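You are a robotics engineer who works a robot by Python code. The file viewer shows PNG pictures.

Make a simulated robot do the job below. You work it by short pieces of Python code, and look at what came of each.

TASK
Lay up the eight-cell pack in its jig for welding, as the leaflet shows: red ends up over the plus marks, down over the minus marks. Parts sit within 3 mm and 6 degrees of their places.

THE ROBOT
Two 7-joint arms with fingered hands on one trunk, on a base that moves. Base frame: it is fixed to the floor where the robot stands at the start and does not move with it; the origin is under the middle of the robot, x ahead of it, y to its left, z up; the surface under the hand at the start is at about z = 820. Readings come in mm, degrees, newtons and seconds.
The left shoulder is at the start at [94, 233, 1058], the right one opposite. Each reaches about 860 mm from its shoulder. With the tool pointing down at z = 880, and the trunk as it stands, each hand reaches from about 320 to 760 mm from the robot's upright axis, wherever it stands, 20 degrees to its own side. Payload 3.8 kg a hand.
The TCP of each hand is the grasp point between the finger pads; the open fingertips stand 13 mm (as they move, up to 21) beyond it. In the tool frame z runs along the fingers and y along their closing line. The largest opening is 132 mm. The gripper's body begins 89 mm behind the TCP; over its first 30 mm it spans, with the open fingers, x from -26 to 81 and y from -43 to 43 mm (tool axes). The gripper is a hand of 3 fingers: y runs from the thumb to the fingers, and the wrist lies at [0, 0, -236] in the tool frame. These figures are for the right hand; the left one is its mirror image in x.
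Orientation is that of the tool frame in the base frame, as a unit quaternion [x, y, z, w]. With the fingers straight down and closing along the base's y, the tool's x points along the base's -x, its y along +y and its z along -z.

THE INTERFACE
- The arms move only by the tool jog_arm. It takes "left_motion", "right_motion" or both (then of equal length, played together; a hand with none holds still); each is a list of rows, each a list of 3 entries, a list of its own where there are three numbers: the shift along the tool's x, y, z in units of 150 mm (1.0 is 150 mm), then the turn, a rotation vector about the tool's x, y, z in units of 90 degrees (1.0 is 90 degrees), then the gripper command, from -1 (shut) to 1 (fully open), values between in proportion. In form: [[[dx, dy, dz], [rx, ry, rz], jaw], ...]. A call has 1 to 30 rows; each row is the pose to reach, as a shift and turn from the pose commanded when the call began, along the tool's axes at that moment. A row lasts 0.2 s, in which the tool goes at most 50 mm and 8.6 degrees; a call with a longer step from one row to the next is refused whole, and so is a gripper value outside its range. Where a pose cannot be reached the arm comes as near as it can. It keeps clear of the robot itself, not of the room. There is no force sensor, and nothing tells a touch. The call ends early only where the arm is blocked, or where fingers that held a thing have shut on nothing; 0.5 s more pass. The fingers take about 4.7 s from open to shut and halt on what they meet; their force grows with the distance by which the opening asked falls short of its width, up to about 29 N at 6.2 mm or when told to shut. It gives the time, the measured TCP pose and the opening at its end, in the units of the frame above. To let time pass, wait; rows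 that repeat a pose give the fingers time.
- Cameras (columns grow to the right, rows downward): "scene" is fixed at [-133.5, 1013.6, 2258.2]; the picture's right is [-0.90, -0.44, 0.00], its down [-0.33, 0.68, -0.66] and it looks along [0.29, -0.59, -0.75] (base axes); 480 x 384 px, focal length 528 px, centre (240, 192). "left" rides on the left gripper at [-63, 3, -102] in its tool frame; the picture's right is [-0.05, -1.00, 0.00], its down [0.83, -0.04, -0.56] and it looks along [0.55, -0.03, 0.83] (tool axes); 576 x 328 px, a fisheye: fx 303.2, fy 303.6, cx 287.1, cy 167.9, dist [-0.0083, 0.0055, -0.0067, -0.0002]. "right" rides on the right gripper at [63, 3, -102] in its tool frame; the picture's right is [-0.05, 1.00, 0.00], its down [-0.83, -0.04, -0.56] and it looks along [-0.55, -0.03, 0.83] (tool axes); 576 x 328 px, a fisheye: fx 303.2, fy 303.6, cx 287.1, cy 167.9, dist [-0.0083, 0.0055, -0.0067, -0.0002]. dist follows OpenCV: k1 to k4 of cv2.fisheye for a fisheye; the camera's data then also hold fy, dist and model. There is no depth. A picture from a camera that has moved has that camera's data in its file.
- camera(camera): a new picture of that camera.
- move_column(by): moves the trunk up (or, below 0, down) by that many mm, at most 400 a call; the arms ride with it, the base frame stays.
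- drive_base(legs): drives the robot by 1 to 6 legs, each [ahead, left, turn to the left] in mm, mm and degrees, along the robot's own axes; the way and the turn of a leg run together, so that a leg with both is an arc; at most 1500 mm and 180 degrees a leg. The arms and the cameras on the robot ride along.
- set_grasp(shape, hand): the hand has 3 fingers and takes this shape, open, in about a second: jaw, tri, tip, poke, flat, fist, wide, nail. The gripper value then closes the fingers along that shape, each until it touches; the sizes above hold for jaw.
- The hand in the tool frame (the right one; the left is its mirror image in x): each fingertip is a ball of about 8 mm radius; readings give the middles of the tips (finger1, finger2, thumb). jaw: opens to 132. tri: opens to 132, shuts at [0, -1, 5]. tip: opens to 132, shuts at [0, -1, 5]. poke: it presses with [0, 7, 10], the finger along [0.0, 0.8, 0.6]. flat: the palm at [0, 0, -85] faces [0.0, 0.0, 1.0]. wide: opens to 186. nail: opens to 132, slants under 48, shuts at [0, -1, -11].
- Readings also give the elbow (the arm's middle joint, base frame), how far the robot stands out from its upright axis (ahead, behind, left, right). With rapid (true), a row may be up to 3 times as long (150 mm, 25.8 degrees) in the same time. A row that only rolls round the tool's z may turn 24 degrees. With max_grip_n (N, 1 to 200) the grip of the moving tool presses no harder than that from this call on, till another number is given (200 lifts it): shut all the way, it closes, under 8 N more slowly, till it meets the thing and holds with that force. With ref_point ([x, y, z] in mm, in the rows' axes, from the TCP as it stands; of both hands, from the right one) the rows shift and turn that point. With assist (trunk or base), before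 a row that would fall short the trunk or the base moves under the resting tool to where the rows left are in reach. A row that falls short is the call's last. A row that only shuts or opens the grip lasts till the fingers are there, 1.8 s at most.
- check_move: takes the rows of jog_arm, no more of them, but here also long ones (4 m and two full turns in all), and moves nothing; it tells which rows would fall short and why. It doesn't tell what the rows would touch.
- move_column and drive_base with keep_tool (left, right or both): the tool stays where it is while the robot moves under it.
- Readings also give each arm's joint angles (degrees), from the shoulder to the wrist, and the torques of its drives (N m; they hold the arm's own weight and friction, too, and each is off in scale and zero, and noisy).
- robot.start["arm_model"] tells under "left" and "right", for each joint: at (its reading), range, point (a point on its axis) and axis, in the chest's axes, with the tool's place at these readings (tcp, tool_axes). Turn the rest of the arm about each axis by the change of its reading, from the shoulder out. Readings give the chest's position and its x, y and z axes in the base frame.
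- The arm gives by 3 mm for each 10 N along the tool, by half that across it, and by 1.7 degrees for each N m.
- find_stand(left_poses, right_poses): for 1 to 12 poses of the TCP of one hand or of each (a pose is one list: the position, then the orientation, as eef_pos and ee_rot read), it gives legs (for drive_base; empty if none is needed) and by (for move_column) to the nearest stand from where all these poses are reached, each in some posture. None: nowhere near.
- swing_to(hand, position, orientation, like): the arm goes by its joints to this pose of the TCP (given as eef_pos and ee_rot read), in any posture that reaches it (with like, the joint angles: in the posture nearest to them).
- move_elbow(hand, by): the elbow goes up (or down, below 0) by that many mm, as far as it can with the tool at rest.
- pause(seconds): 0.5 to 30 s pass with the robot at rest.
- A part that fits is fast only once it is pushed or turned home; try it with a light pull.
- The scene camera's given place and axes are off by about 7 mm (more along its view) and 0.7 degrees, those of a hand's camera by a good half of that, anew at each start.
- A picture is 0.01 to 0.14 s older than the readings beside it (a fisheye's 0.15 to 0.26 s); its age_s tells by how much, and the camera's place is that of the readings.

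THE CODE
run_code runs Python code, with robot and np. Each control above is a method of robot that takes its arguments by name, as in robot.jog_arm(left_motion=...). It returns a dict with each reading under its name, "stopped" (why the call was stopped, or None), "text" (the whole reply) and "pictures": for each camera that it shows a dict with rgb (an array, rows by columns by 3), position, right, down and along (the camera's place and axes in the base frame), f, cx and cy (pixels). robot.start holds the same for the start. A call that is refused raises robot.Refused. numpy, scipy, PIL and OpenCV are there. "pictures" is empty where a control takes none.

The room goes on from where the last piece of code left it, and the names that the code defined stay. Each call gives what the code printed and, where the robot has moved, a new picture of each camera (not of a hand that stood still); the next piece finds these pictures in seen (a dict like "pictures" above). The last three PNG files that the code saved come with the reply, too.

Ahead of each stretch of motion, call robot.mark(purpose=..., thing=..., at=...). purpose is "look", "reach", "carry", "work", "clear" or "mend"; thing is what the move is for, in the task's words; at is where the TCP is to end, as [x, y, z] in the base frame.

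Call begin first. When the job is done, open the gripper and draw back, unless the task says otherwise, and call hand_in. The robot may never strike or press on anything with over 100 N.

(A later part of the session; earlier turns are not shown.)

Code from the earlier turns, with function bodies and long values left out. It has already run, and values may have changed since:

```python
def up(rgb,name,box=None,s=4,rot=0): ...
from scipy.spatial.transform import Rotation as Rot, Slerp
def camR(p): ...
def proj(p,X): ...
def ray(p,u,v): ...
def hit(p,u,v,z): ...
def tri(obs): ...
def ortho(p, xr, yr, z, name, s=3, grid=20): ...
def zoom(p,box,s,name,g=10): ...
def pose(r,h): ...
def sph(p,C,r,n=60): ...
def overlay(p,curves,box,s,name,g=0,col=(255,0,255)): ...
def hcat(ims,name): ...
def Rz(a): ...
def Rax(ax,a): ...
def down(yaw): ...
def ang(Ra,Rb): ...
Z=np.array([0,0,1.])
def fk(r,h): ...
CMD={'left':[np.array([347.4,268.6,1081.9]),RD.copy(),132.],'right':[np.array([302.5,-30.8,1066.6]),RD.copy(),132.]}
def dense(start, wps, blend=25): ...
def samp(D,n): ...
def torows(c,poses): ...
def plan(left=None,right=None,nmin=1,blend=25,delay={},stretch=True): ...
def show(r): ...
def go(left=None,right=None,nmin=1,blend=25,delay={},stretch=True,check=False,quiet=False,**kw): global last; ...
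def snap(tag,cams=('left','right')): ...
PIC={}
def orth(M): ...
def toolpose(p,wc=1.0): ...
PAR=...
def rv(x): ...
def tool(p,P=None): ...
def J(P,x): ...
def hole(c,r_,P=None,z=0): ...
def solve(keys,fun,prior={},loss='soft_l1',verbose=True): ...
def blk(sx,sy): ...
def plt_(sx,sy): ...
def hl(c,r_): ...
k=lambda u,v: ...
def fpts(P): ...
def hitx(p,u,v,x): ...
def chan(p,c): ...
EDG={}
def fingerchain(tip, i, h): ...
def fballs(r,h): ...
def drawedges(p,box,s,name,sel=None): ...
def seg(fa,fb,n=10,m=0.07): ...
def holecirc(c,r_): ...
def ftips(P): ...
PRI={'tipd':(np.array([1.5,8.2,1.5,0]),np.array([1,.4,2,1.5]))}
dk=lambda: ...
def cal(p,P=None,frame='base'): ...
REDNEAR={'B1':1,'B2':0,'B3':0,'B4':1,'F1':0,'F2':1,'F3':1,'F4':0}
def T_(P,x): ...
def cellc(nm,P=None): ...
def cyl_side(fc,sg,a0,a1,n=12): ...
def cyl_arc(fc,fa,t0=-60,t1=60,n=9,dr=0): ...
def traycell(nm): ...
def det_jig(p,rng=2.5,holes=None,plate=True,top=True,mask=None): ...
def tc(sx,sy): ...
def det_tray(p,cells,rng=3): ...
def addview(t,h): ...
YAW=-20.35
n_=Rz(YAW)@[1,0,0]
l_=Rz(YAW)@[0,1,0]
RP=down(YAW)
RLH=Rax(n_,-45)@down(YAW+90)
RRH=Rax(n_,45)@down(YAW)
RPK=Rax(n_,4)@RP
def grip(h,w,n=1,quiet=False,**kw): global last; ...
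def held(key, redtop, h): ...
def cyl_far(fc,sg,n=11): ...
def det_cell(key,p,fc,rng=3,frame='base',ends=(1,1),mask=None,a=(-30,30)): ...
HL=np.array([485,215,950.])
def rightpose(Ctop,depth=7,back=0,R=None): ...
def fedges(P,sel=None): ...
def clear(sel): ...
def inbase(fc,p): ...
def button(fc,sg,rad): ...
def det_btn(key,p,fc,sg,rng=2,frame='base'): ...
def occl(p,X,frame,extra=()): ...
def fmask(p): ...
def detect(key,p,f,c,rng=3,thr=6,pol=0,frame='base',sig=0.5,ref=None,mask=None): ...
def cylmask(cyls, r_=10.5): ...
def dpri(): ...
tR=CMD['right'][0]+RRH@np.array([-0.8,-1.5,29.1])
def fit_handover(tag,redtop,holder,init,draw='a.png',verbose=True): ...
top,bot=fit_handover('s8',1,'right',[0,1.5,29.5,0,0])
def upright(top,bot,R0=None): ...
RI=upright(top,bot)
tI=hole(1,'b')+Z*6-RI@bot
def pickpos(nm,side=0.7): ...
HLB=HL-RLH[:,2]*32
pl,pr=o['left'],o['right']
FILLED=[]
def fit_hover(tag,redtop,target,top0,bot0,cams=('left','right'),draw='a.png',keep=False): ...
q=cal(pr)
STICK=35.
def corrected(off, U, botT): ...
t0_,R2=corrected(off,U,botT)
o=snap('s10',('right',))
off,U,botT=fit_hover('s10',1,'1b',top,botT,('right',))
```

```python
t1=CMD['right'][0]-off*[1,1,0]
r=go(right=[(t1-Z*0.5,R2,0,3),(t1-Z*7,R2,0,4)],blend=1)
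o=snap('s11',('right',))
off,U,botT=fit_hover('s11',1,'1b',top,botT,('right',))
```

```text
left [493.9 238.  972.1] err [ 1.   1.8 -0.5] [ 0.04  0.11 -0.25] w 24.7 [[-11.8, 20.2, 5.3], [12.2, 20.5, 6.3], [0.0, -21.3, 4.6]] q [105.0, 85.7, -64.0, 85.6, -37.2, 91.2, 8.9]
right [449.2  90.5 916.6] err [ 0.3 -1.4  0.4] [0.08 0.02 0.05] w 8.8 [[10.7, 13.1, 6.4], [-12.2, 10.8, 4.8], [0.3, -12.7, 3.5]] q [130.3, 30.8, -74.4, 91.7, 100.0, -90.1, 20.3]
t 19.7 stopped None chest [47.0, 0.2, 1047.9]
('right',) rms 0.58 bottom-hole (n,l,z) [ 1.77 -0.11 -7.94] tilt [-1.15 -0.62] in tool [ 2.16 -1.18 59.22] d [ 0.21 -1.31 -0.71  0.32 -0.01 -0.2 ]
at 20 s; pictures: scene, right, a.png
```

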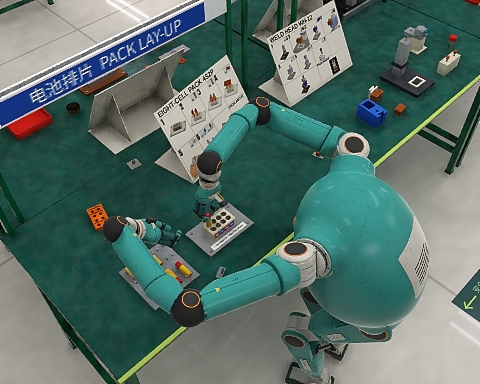

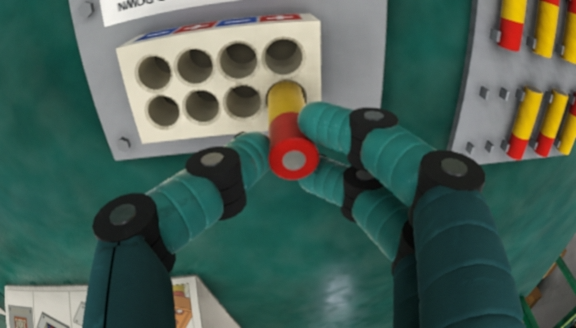

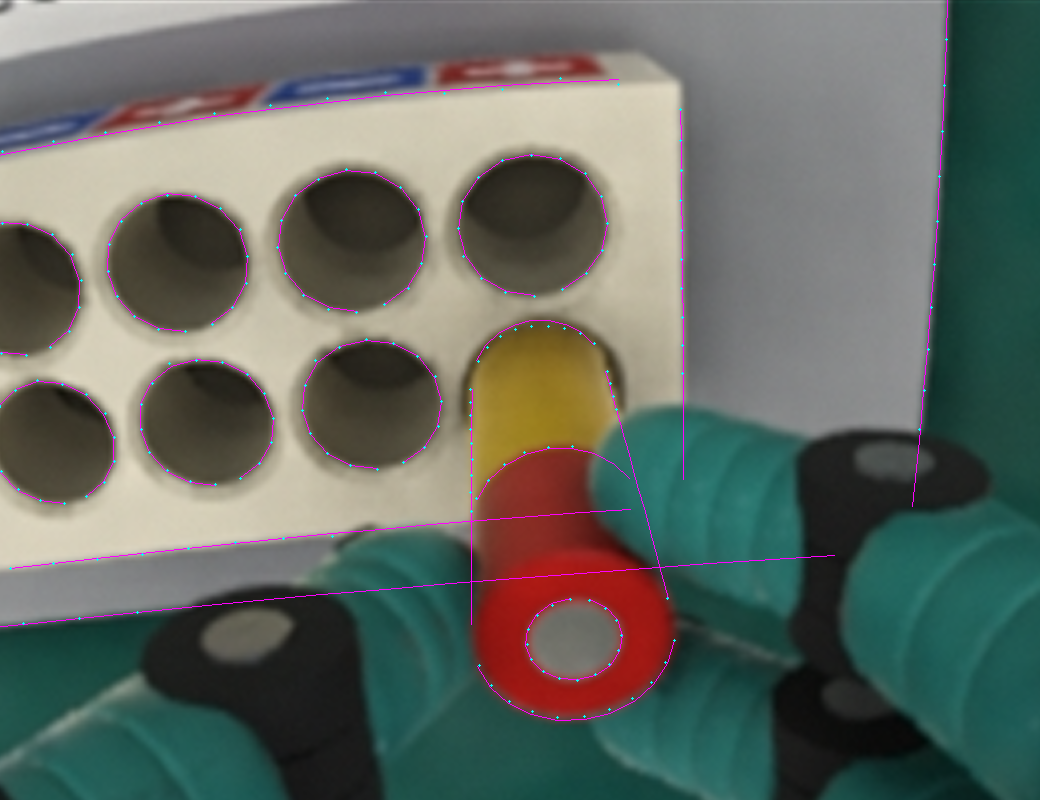

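```python
t2=CMD['right'][0]-n_*0.4+l_*0.8-Z*21.5
r=go(right=[(t2,R2,0,8)])
o=snap('s12',('right',))
robot.mark(purpose='clear',thing='first cell',at=(t2+Z*40).tolist())
r=grip('right',24)
o2=snap('s13')
hcat([zoom(o['right'],(200,30,380,210),3.5,None,10),zoom(o2['right'],(200,30,380,210),3.5,None,10),zoom(o2['left'],(230,30,350,210),3.5,None,10)],'a.png')
```

```text
left [494.  237.9 972.1] err [ 1.1  1.7 -0.5] [ 0.04  0.11 -0.25] w 24.7 [[-11.8, 20.2, 5.3], [12.2, 20.5, 6.3], [0.0, -21.3, 4.6]] q [105.0, 85.7, -64.0, 85.6, -37.2, 91.2, 8.9]
right [448.5  93.1 895.1] err [-0.3  0.3  0.4] [0.08 0.02 0.05] w 8.9 [[10.7, 13.1, 6.4], [-12.2, 10.8, 4.8], [0.3, -12.7, 3.5]] q [128.5, 30.2, -75.5, 92.5, 98.0, -88.6, 21.0]
t 20.6 stopped None chest [47.0, 0.1, 1047.9]
left [493.9 238.  972. ] err [ 1.   1.8 -0.6] [ 0.04  0.11 -0.25] w 24.7 [[-11.8, 20.2, 5.3], [12.2, 20.5, 6.3], [0.0, -21.3, 4.6]] q [105.0, 85.7, -64.0, 85.6, -37.2, 91.2, 8.9]
right [448.7  93.1 895. ] err [-0.1  0.3  0.3] [0.08 0.02 0.05] w 23.1 [[12.4, 19.1, 6.3], [-11.4, 20.2, 4.6], [0.2, -20.7, 4.6]] q [128.5, 30.2, -75.5, 92.5, 98.0, -88.6, 21.0]
t 21.7 stopped None chest [46.9, 0.2, 1047.9]
at 22 s; pictures: scene, right, a.png
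```

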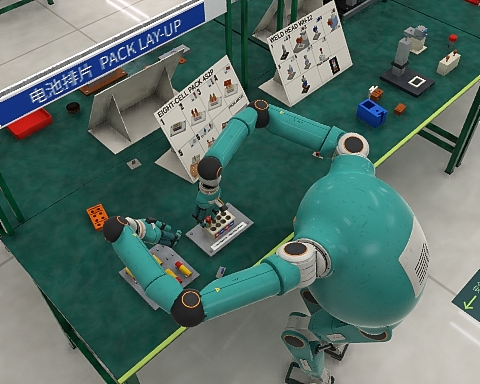

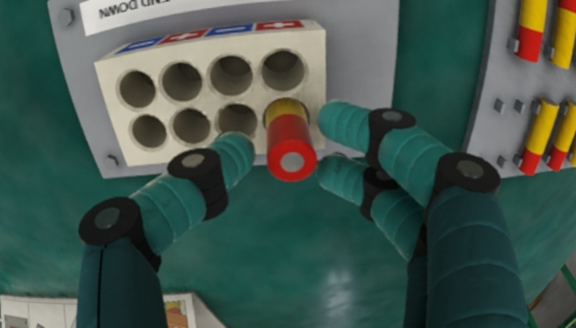

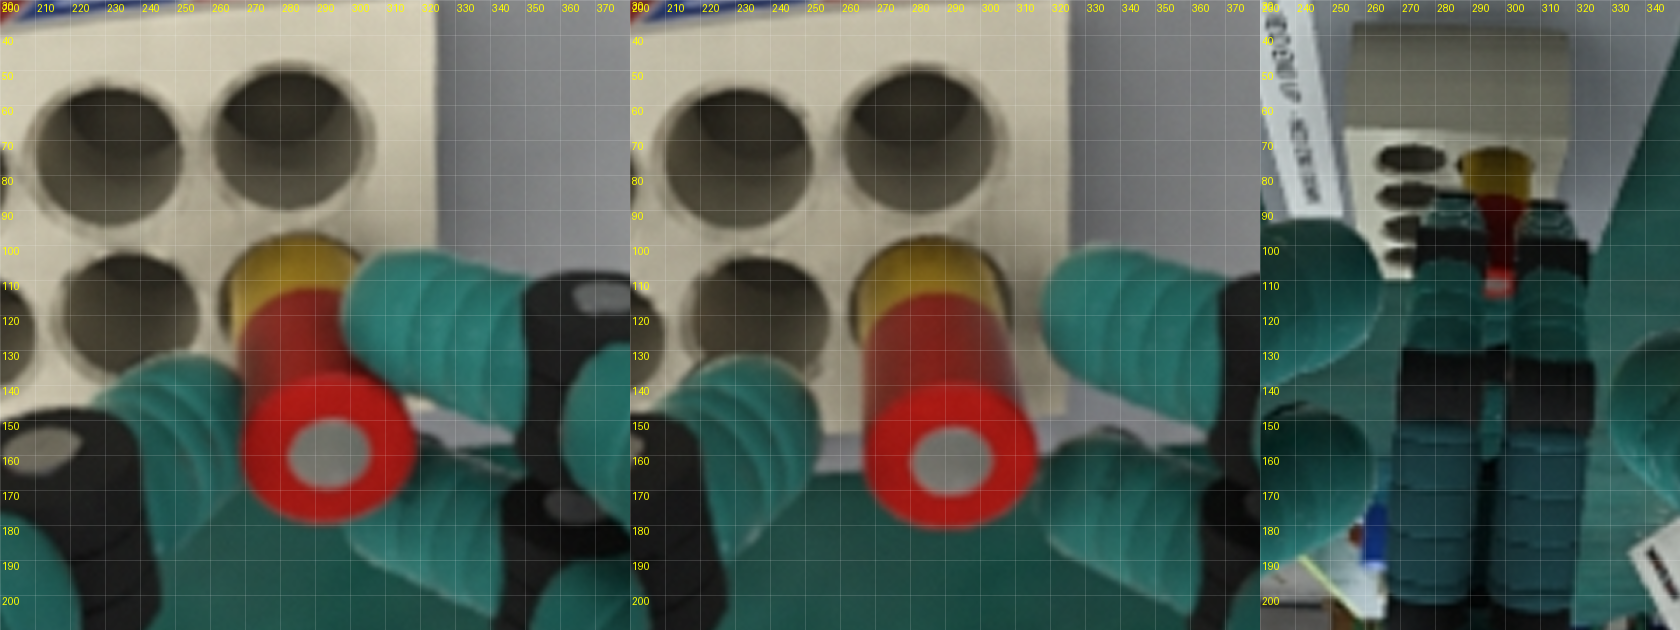

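```python
FILLED=['1b'];ONTRAY=[c for c in REDNEAR if c!='B4']
TR0=tR.copy();WAIT=TR0-RRH[:,2]*29.1
def hoverpick(nm,R,side=0): return pickpos(nm,side)+Z*28
def fit_pick(tag,nm,draw=None):
    p=PIC[tag]['left'];addview(tag,'left');dpri();sel=lambda k:k[:2]==(tag,'left')
    for rng in(5,2):
        det_tray(p,ONTRAY,rng);solve(['d_'+tag+'left'],lambda P:fedges(P,sel),PRI,verbose=False)
    t,R=tool(p);e=t-CMD['left'][0]
    own=fedges(PAR,lambda k:sel(k) and k[2]=='c' and k[3]==nm)
    print('pick',nm,'rms',np.std(fedges(PAR,sel)).round(2),'own',np.sqrt(np.mean(own**2)).round(2),'true-cmd (n,l,z)',(e@Rz(YAW)).round(2),'rot',np.degrees(Rot.from_matrix(R@CMD['left'][1].T).as_rotvec()).round(2))
    I=drawedges(p,(100,0,476,280),2.8,draw,sel);clear(sel);return e,I
robot.mark(purpose='reach',thing='second cell',at=pickpos('B1',0).tolist())
hp=hoverpick('B1',RP)
r=go(left=[(hp+Z*30,RP,25),(hp,RP,25,25)],right=[(CMD['right'][0]+Z*40,R2,24,30),(WAIT,RRH,24)],blend=20)
o=snap('c2a',('left',));e,I=fit_pick('c2a','B1','a.png')
```

```text
left [588.1 351.5 871.2] err [-1.1  0.3 -1. ] [0.02 0.11 0.2 ] w 24.7 [[-11.8, 20.2, 5.3], [12.2, 20.5, 6.3], [0.0, -21.3, 4.6]] q [105.8, 76.7, -66.4, 80.3, -84.9, 94.6, -81.3]
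right [468.3 166.  994.2] err [0.3 0.  1.1] [-0.18  0.13 -0.06] w 23.1 [[12.4, 19.1, 6.3], [-11.4, 20.2, 4.6], [0.2, -20.7, 4.6]] q [122.5, 41.1, -64.2, 108.1, 80.5, -59.8, 30.3]
t 25.2 stopped None chest [47.5, 0.1, 1046.9]
pick B1 rms 0.87 own 0.87 true-cmd (n,l,z) [-0.92  0.49  0.12] rot [0.36 0.1  0.35]
at 25 s; pictures: scene, right, left, a.png
```

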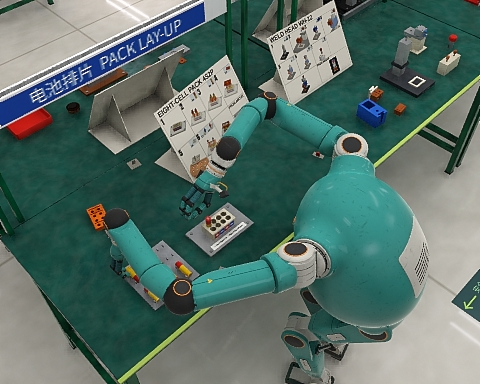

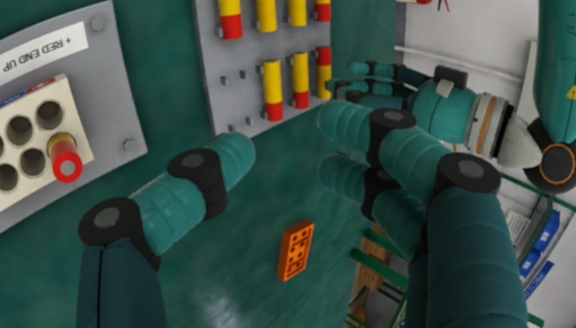

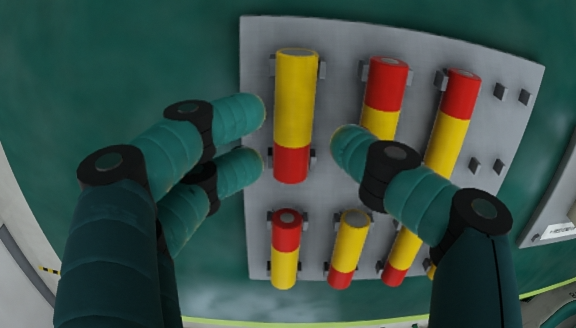

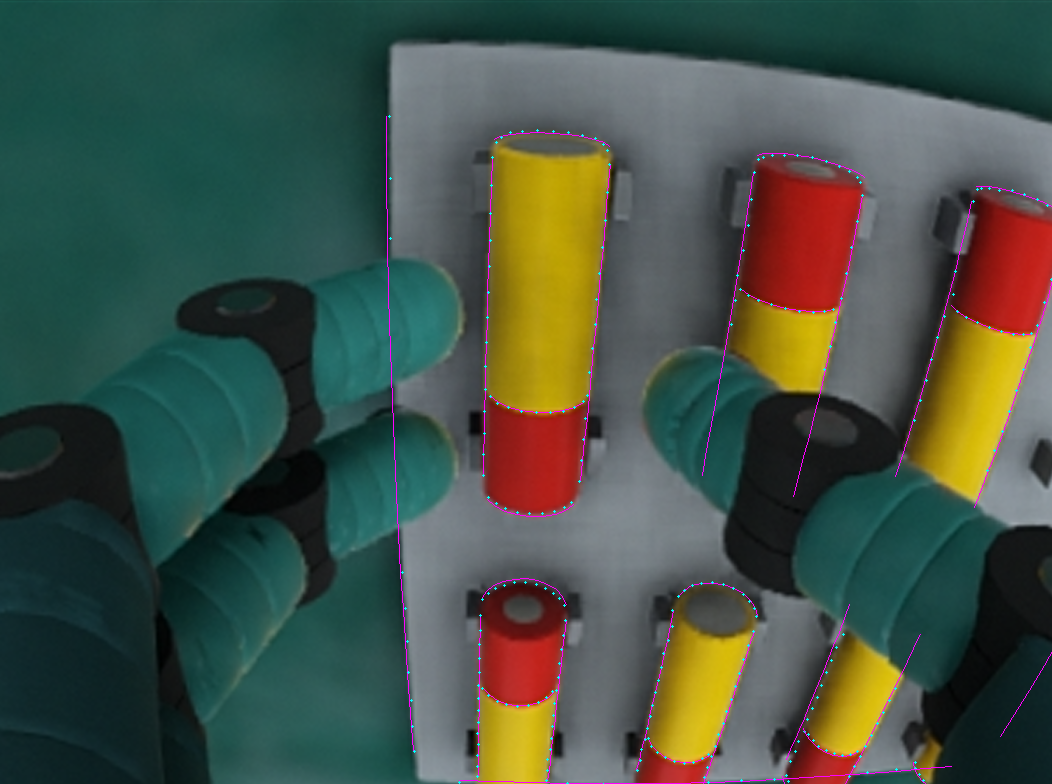

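```python
def pickpos(nm,side=0.7):
    g=cellc(nm)+n_*5.2-l_*side;g[2]=843.2;return g
g=pickpos('B1',-0.8)-e*[1,1,0.5]
r=go(left=[(g+Z*16,RP,25,20),(g,RP,25,12)],blend=6,quiet=True)
r=grip('left',0)
assert 12<r['left_grip_width']<20
def carry_to_right(name,right=None):
    robot.mark(purpose='carry',thing=name+', to the right hand',at=HL.tolist())
    t,R=CMD['left'][:2]
    return go(left=[(t+Z*12,R,0,15),(t+Z*45,R,0),(HL,RLH,0)],right=right,blend=20)
r=carry_to_right('second cell')
o=snap('c2b');top,bot=fit_handover('c2b',1,'left',[5.5,-.7,5.5,-.5,0])
```

```text
left [590.3 352.5 843.3] err [-0.1  1.4  0.2] [0.02 0.11 0.2 ] w 15.3 [[-12.0, 16.9, 5.5], [11.9, 14.7, 6.0], [0.0, -16.1, 3.6]] q [103.0, 75.9, -66.9, 80.4, -86.1, 91.4, -81.2]
right [468.1 166.2 994. ] err [0.1 0.2 0.9] [-0.29  0.15 -0.06] w 23.1 [[12.4, 19.1, 6.3], [-11.4, 20.2, 4.6], [0.2, -20.7, 4.6]] q [122.5, 41.1, -64.2, 108.1, 80.6, -59.8, 30.3]
t 27.5 stopped None chest [47.4, 0.2, 1046.9]
left [484.2 215.2 951.5] err [-0.8  0.2  1.5] [0.18 0.13 0.09] w 14.9 [[-12.1, 15.0, 5.5], [13.2, 14.2, 4.7], [0.0, -16.1, 3.6]] q [102.3, 85.9, -62.6, 91.7, -38.4, 85.7, 11.4]
right [468.  166.  994.4] err [0.  0.  1.3] [-0.29  0.15 -0.06] w 23.1 [[12.4, 19.1, 6.3], [-11.4, 20.2, 4.6], [0.2, -20.7, 4.6]] q [122.8, 41.1, -64.0, 108.0, 80.8, -60.0, 30.3]
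t 30.9 stopped None chest [48.1, -0.3, 1044.5]
rms 0.62 [ 7.53 -1.81  5.22 -1.09 -2.91] in right: top [-0.71  2.37 25.69] bottom [-3.200e-01  7.000e-02  9.065e+01]
at 31 s; pictures: scene, left, a.png
```

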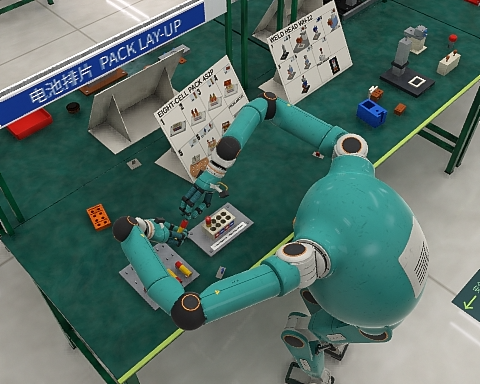

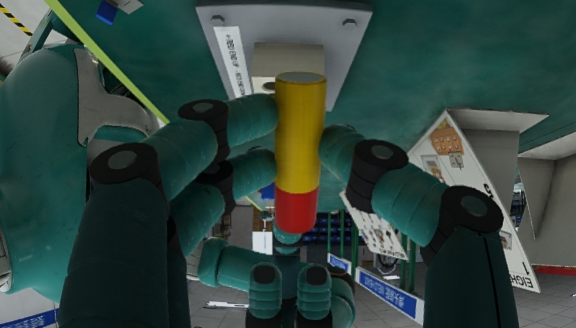

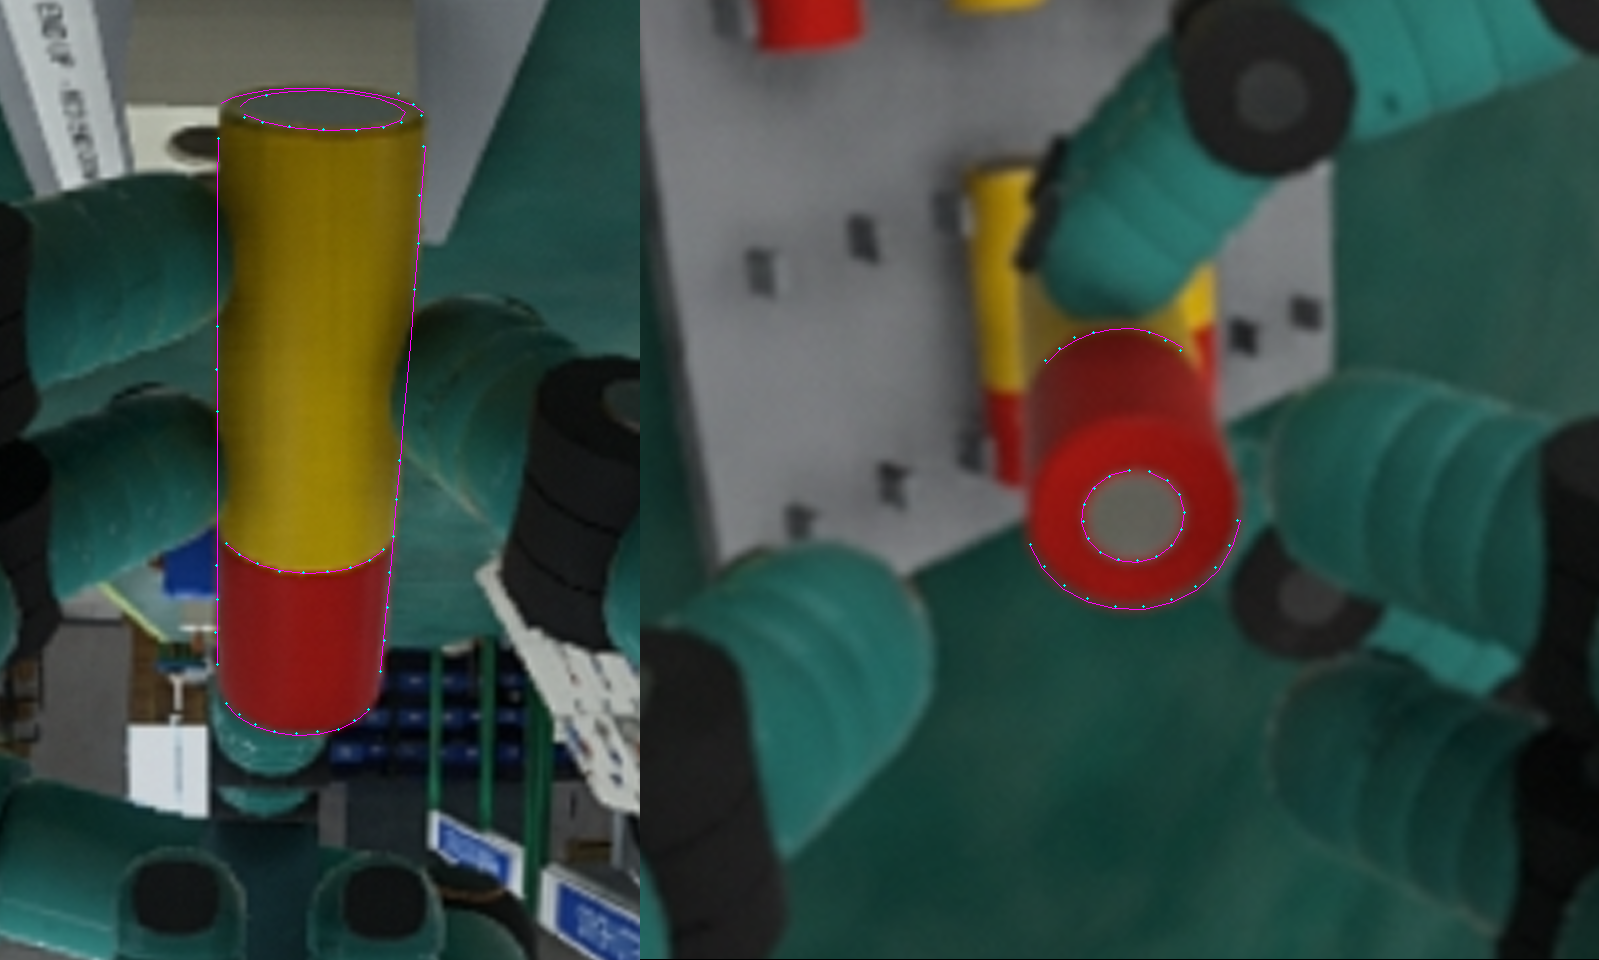

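```python
def take(name,top,tag,redtop,zt=0.8):
    sh=top-np.array([0.3,1.2,zt]);assert np.abs(sh[:2]).max()<5 and 15<sh[2]<35
    t=CMD['right'][0]+RRH@sh
    robot.mark(purpose='reach',thing='top end of the '+name,at=t.tolist())
    go(right=[(t,RRH,24,14)],quiet=True)
    r=grip('right',0,quiet=True);print('right width',r['right_grip_width'],r['right_fingertips'])
    assert 5.5<r['right_grip_width']<15
    r=grip('left',25,quiet=True)
    snap(tag);return fit_handover(tag,redtop,'right',[1.2,1.2,30.3,-.4,1.8])
top,bot=take('second cell',top,'c2c',1)
def clearance(target,filled,R,topT,h):
    # least gap between right fingers and standing cells when the held cell is h above its seat
    t=hole(int(target[0]),target[1],z=STICK+h)-R@topT;best=99
    for tips in([[12,11.5,5],[-12,11.5,5],[0,-13.5,4.3]],[[12,15,5],[-12,15,5],[0,-17,4.3]],[[12,19,5],[-12,19,5],[0,-20.5,4.3]]):
        for C,rr in fballs({'right_fingertips':tips},'right'):
            C=t+R@C
            for f in filled:
                c=hole(int(f[0]),f[1],z=STICK);dr=max(np.linalg.norm((C-c)[:2])-9.2,0);dz=max(C[2]-c[2],0)
                best=min(best,np.hypot(dr,dz)-rr)
    return best
def lowest(target,filled,R,topT,m=1.5):
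    for h in np.arange(0,25,0.5):
        if clearance(target,filled,R,topT,h)>m:return h
for order in(['1b','3b','3f','1f','2b','4b','2f','4f'],['1b','3b','1f','3f']):
  for i in range(1,len(order)):
    print(order[i],{y:lowest(order[i],order[:i],Rz(y)@Rax(n_,3)@RP,np.array([0.5,2,-2.3])) for y in(-30,-20,-10,0,10,20,30)})
```

```text
right width 9.9 [[11.6, 12.6, 4.8], [-12.3, 12.4, 4.8], [-0.3, -13.6, 4.8]]
rms 1.04 [ 0.22 -1.33 32.25 -0.15  5.7 ] in right: top [ 0.13  1.88 -0.09] bottom [ 0.31 -4.55 64.59]
3b {-30: np.float64(4.0), -20: np.float64(4.5), -10: np.float64(2.5), 0: np.float64(0.0), 10: np.float64(2.0), 20: np.float64(4.5), 30: np.float64(5.0)}
3f {-30: np.float64(17.0), -20: np.float64(17.0), -10: np.float64(16.5), 0: np.float64(15.5), 10: np.float64(13.0), 20: np.float64(0.0), 30: np.float64(0.0)}
1f {-30: np.float64(17.0), -20: np.float64(17.0), -10: np.float64(16.5), 0: np.float64(15.5), 10: np.float64(13.0), 20: np.float64(0.0), 30: np.float64(0.0)}
2b {-30: np.float64(17.5), -20: np.float64(18.0), -10: np.float64(18.0), 0: np.float64(18.0), 10: np.float64(18.0), 20: np.float64(18.0), 30: np.float64(17.5)}
4b {-30: np.float64(17.0), -20: np.float64(16.5), -10: np.float64(16.5), 0: np.float64(16.0), 10: np.float64(16.5), 20: np.float64(16.5), 30: np.float64(17.0)}
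2f {-30: np.float64(17.5), -20: np.float64(18.0), -10: np.float64(18.0), 0: np.float64(18.0), 10: np.float64(18.0), 20: np.float64(18.0), 30: np.float64(17.5)}
4f {-30: np.float64(17.0), -20: np.float64(17.0), -10: np.float64(16.5), 0: np.float64(16.0), 10: np.float64(16.5), 20: np.float64(16.5), 30: np.float64(17.0)}
3b {-30: np.float64(4.0), -20: np.float64(4.5), -10: np.float64(2.5), 0: np.float64(0.0), 10: np.float64(2.0), 20: np.float64(4.5), 30: np.float64(5.0)}
1f {-30: np.float64(17.0), -20: np.float64(17.0), -10: np.float64(16.5), 0: np.float64(15.5), 10: np.float64(13.0), 20: np.float64(0.0), 30: np.float64(0.0)}
3f {-30: np.float64(17.0), -20: np.float64(17.0), -10: np.float64(16.5), 0: np.float64(15.5), 10: np.float64(13.0), 20: np.float64(4.5), 30: np.float64(5.0)}
at 34 s; pictures: scene, right, left, a.png
```

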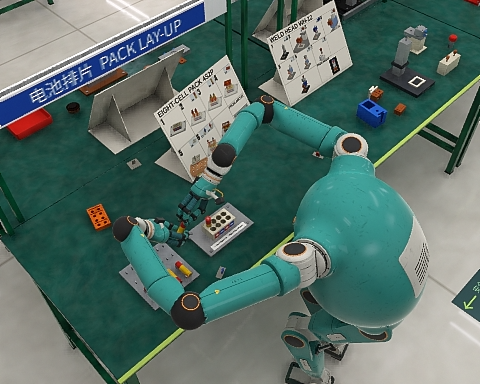

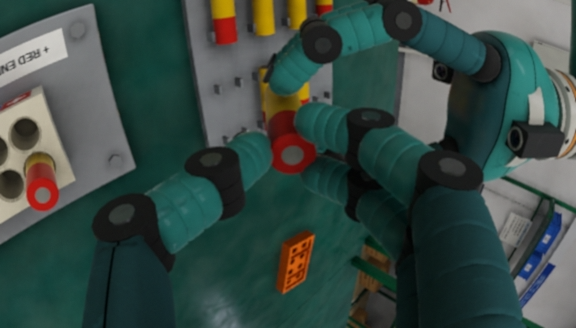

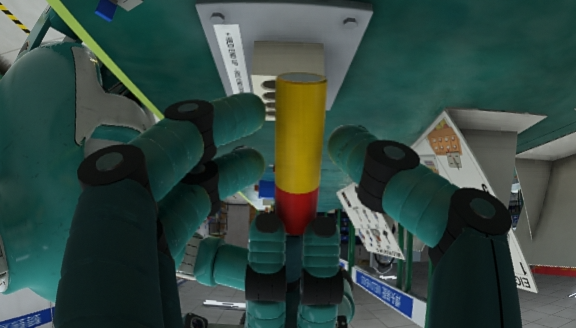

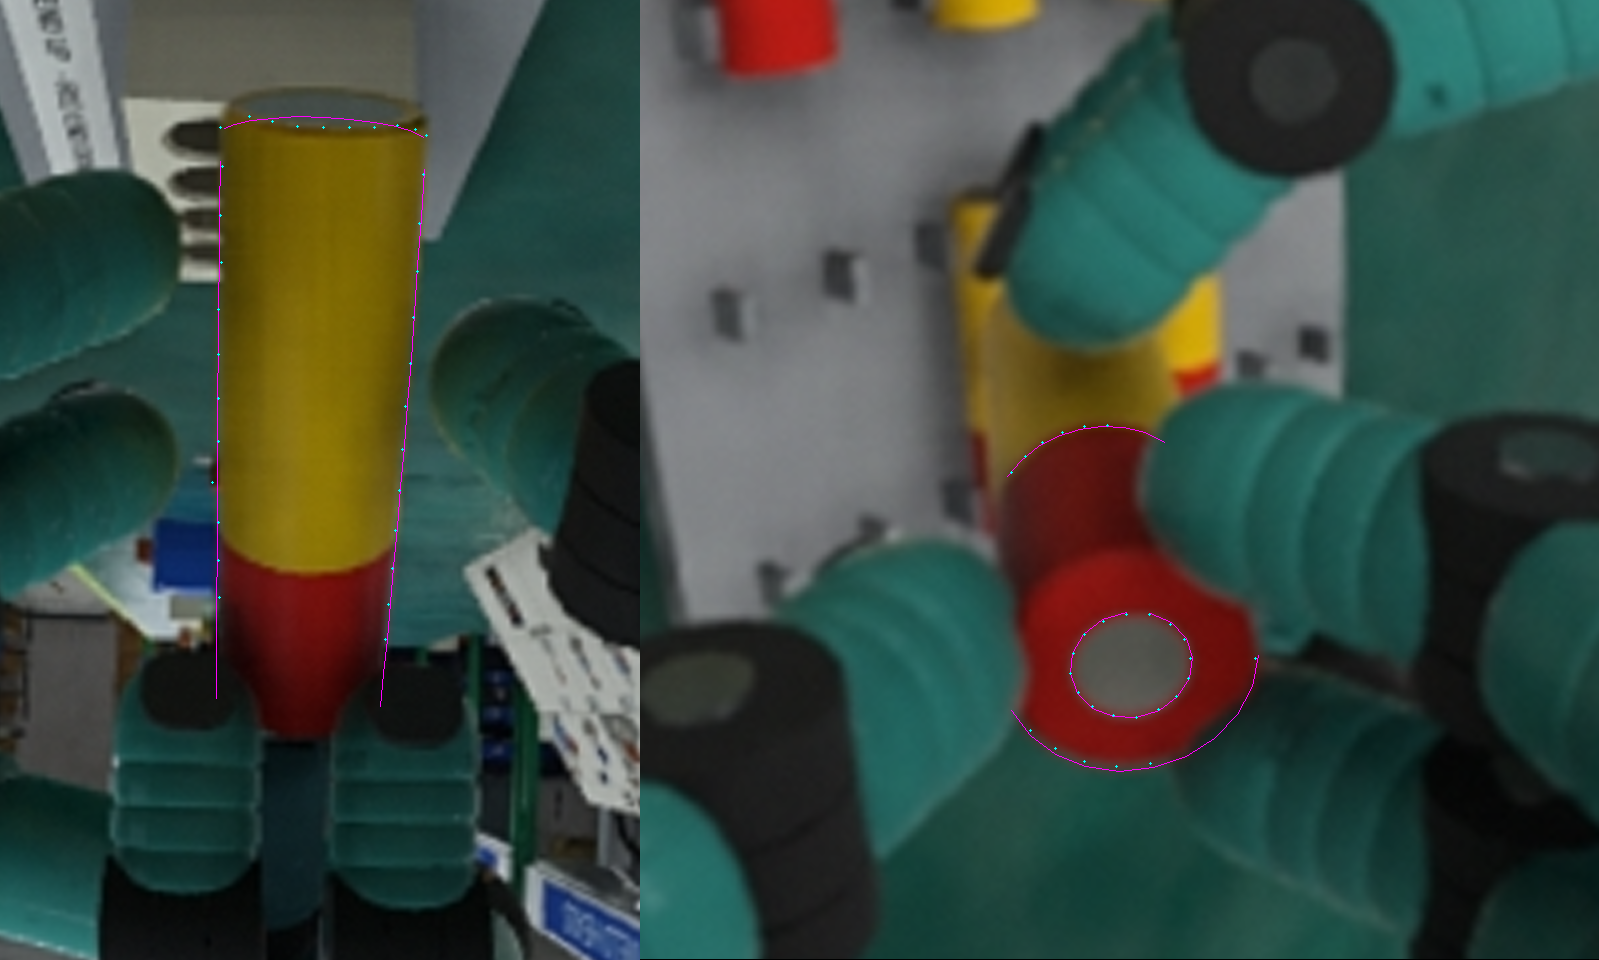

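```python
top,bot=fit_handover('c2c',1,'left',PAR['h_c2b'])
def take(name,top,tag,redtop,prev,zt=-0.8):
    sh=top-np.array([0.3,1.2,zt]);assert np.abs(sh[:2]).max()<5 and 15<sh[2]<35
    t=CMD['right'][0]+RRH@sh
    robot.mark(purpose='reach',thing='top end of the '+name,at=t.tolist())
    go(right=[(t,RRH,24,14)],quiet=True)
    r=grip('right',0,quiet=True);print('right width',r['right_grip_width'],r['right_fingertips'])
    assert 5.5<r['right_grip_width']<15
    r=grip('left',25,quiet=True)
    snap(tag);return fit_handover(tag,redtop,'left',PAR['h_'+prev])
```

```text
rms 0.68 [ 7.73 -1.99  5.39 -1.07 -3.91] in right: top [ 0.14  1.82 -0.1 ] bottom [ 0.68 -1.72 64.81]
at 34 s; pictures: a.png
```

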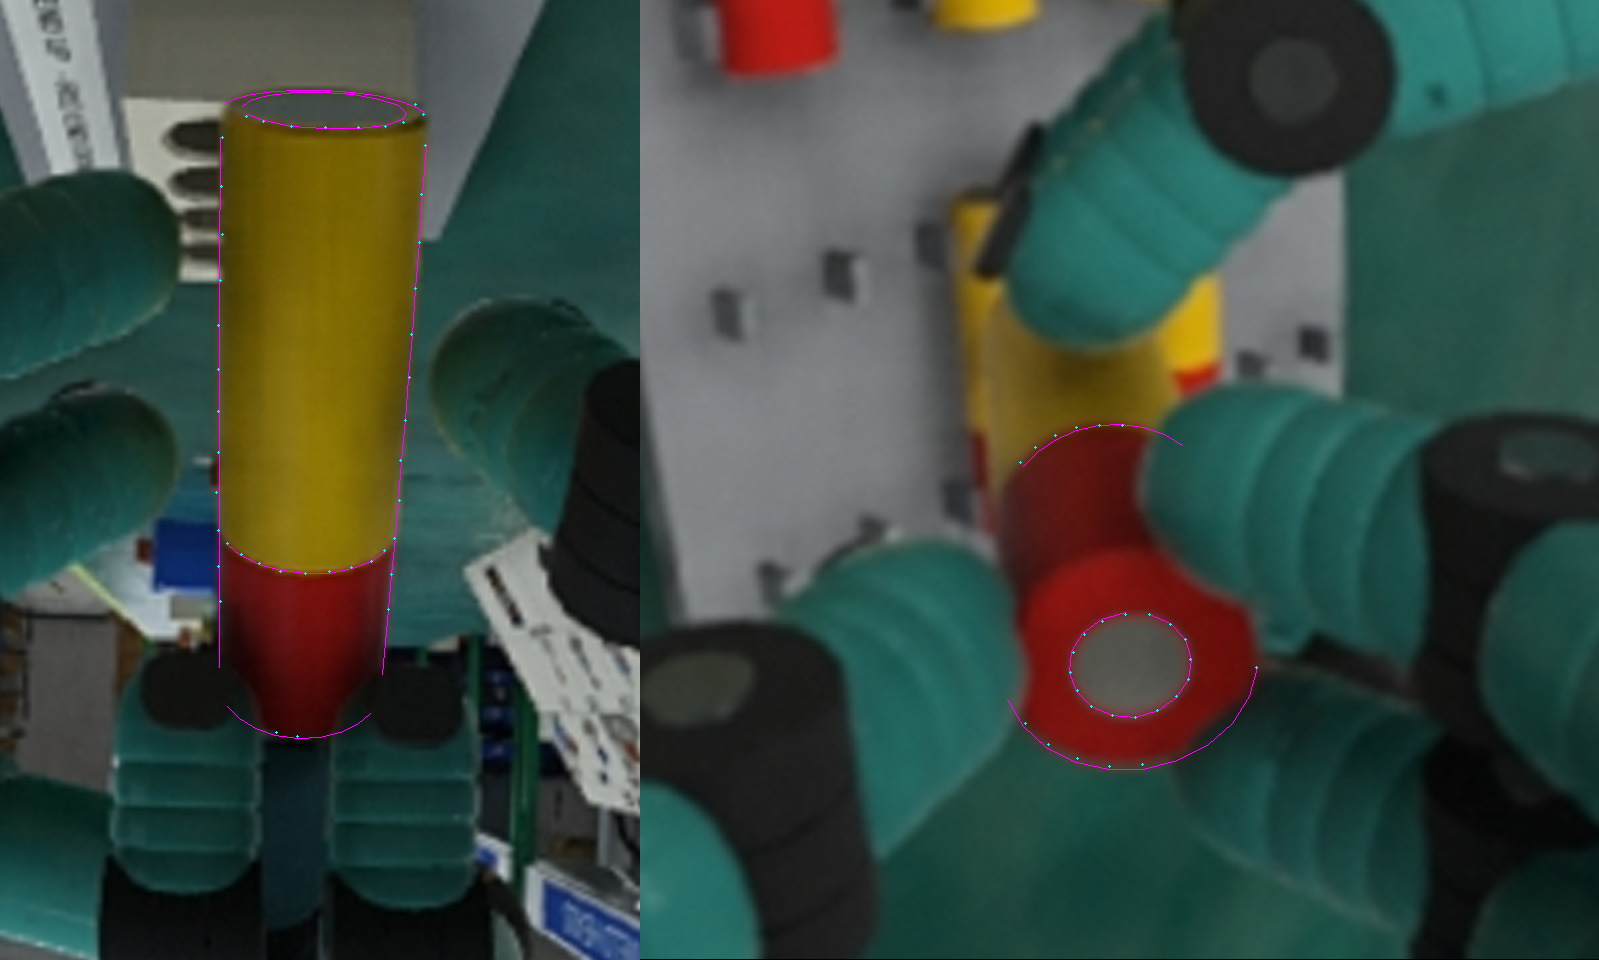

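```python
ONTRAY.remove('B1')
def to_hovers(name,target,top,bot,yaw,nxt,tag,redtop,Rl=None,side=-0.6,w=25,dz=0):
    botp=bot+[0.7,-1.2,0];RI=upright(top,botp,Rz(yaw)@RP);tI=hole(int(target[0]),target[1],z=5.5)-RI@botp
    robot.mark(purpose='carry',thing=name+(', red end up, to a plus hole' if redtop else ', red end down, to a minus hole'),at=(tI-Z*35).tolist())
    wl=[(HL-RLH[:,2]*34,RLH,25,22)]
    if nxt is not None:
        if isinstance(nxt,str):
            Rl=RP if Rl is None else Rl;hp=pickpos(nxt,side)+Z*(28+dz);wl+=[(hp+Z*32,Rl,w),(hp,Rl,w,25)]
        else: wl+=nxt
    hi=tI+Z*46
    go(left=wl,right=[(hi,RI,0),(tI+Z*30,RI,0,25),(tI,RI,0,18)],delay={'right':2},blend=10)
    snap(tag);res=fit_hover(tag,redtop,target,top,botp,('right',))
    e=fit_pick(tag,nxt,'b.png')[0] if isinstance(nxt,str) else None
    return res,e
(off,U,botT),e=to_hovers('second cell','3b',top,bot,0,'F2','c2d',1,RPK,-0.2,22,0.6)
```

```text
left [484.  345.5 870.4] err [-0.5  0.2 -1.4] [-0.19 -0.18  0.06] w 23.7 [[-12.1, 18.8, 5.1], [11.4, 19.0, 4.3], [0.4, -20.4, 3.9]] q [99.0, 91.8, -61.5, 110.7, -83.8, 92.0, -66.2]
right [431.2  49.7 936.7] err [-1.3  0.4  1.9] [-0.12  0.12  0.07] w 9.6 [[12.4, 11.1, 4.9], [-12.3, 12.4, 4.8], [-0.3, -13.6, 4.8]] q [130.5, 39.3, -72.3, 101.7, 103.4, -90.6, 22.5]
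t 37.9 stopped None chest [47.7, -0.4, 1047.4]
('right',) rms 0.43 bottom-hole (n,l,z) [-1.23 -1.85  7.09] tilt [0.94 0.14] in tool [ 1.96 -3.18 65.04] d [-0.07 -1.25  0.43  0.22  0.02 -0.26]
pick F2 rms 1.09 own 0.79 true-cmd (n,l,z) [ 0.25  1.45 -0.57] rot [0.1  0.18 0.36]
at 38 s; pictures: scene, right, left, a.png, b.png
```

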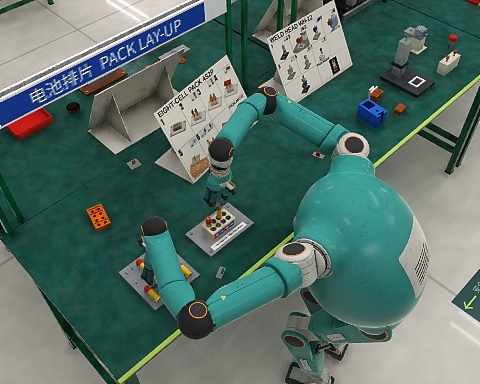

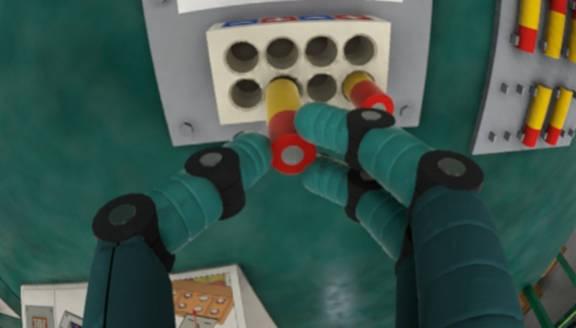

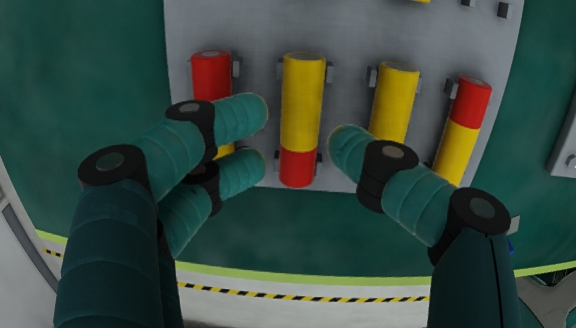

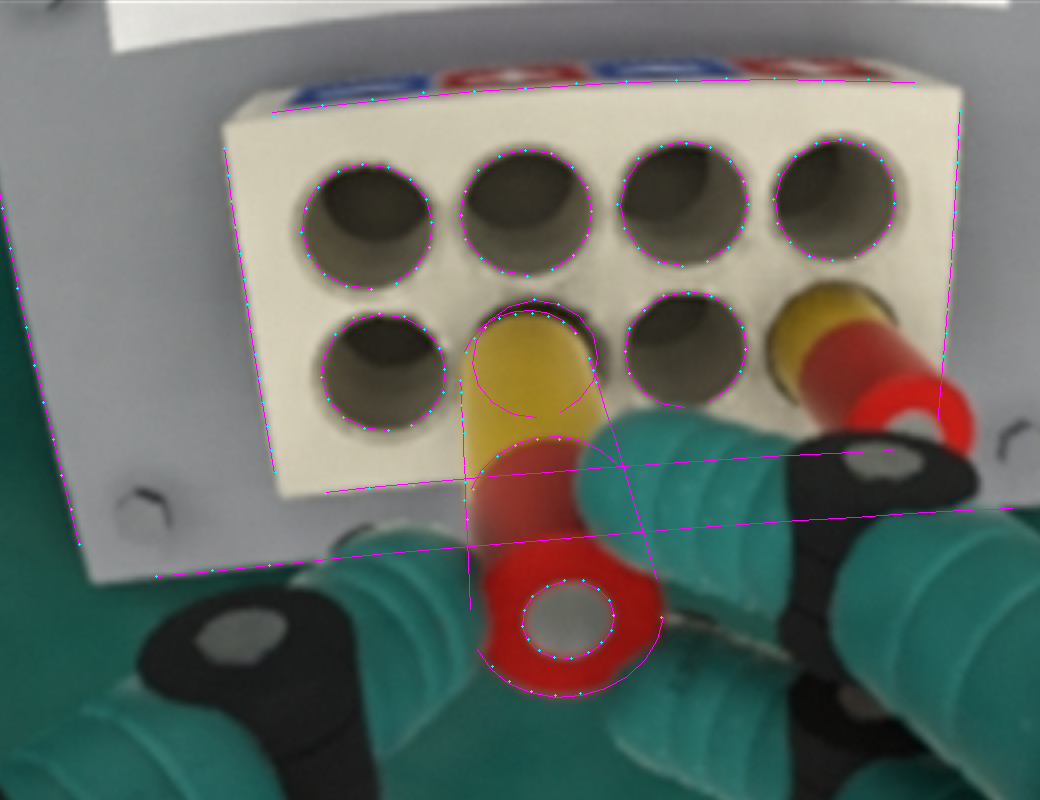

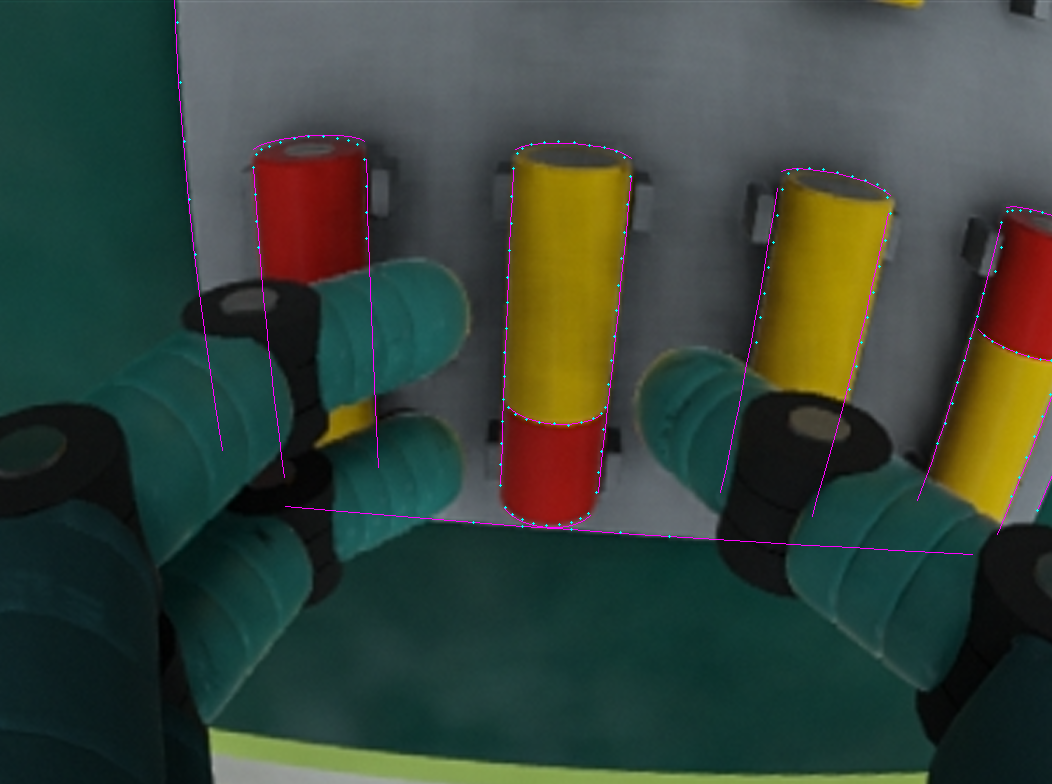

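```python
def to_rim(target,top,off,botT,nxt,e,tag,redtop,side=-0.6,dz=0):
    tr,Rr_=CMD['right'][:2];wl=None
    if nxt:
        _,Rl,w=CMD['left'];g=pickpos(nxt,side)+Z*dz-e*[1,1,0.5];wl=[(g+Z*16,Rl,w,20),(g,Rl,w,12)]
    go(left=wl,right=[(tr-off+Z*1.2,Rr_,0,5)],blend=6,quiet=True)
    snap(tag);res=fit_hover(tag,redtop,target,top,botT,('right',))
    if nxt:fit_pick(tag,nxt,'b.png')
    return res
off,U,botT=to_rim('3b',top,off,botT,'F2',e,'c2e',1,-0.2,0.6)
```

```text
('right',) rms 0.48 bottom-hole (n,l,z) [-0.07  1.13 -0.82] tilt [0.9  0.23] in tool [ 1.91 -3.33 65.03] d [ 0.14 -0.74 -1.02  0.24  0.03 -0.27]
pick F2 rms 1.17 own 0.76 true-cmd (n,l,z) [0.04 1.77 0.32] rot [0.13 0.22 0.32]
at 39 s; pictures: scene, right, left, a.png, b.png
```

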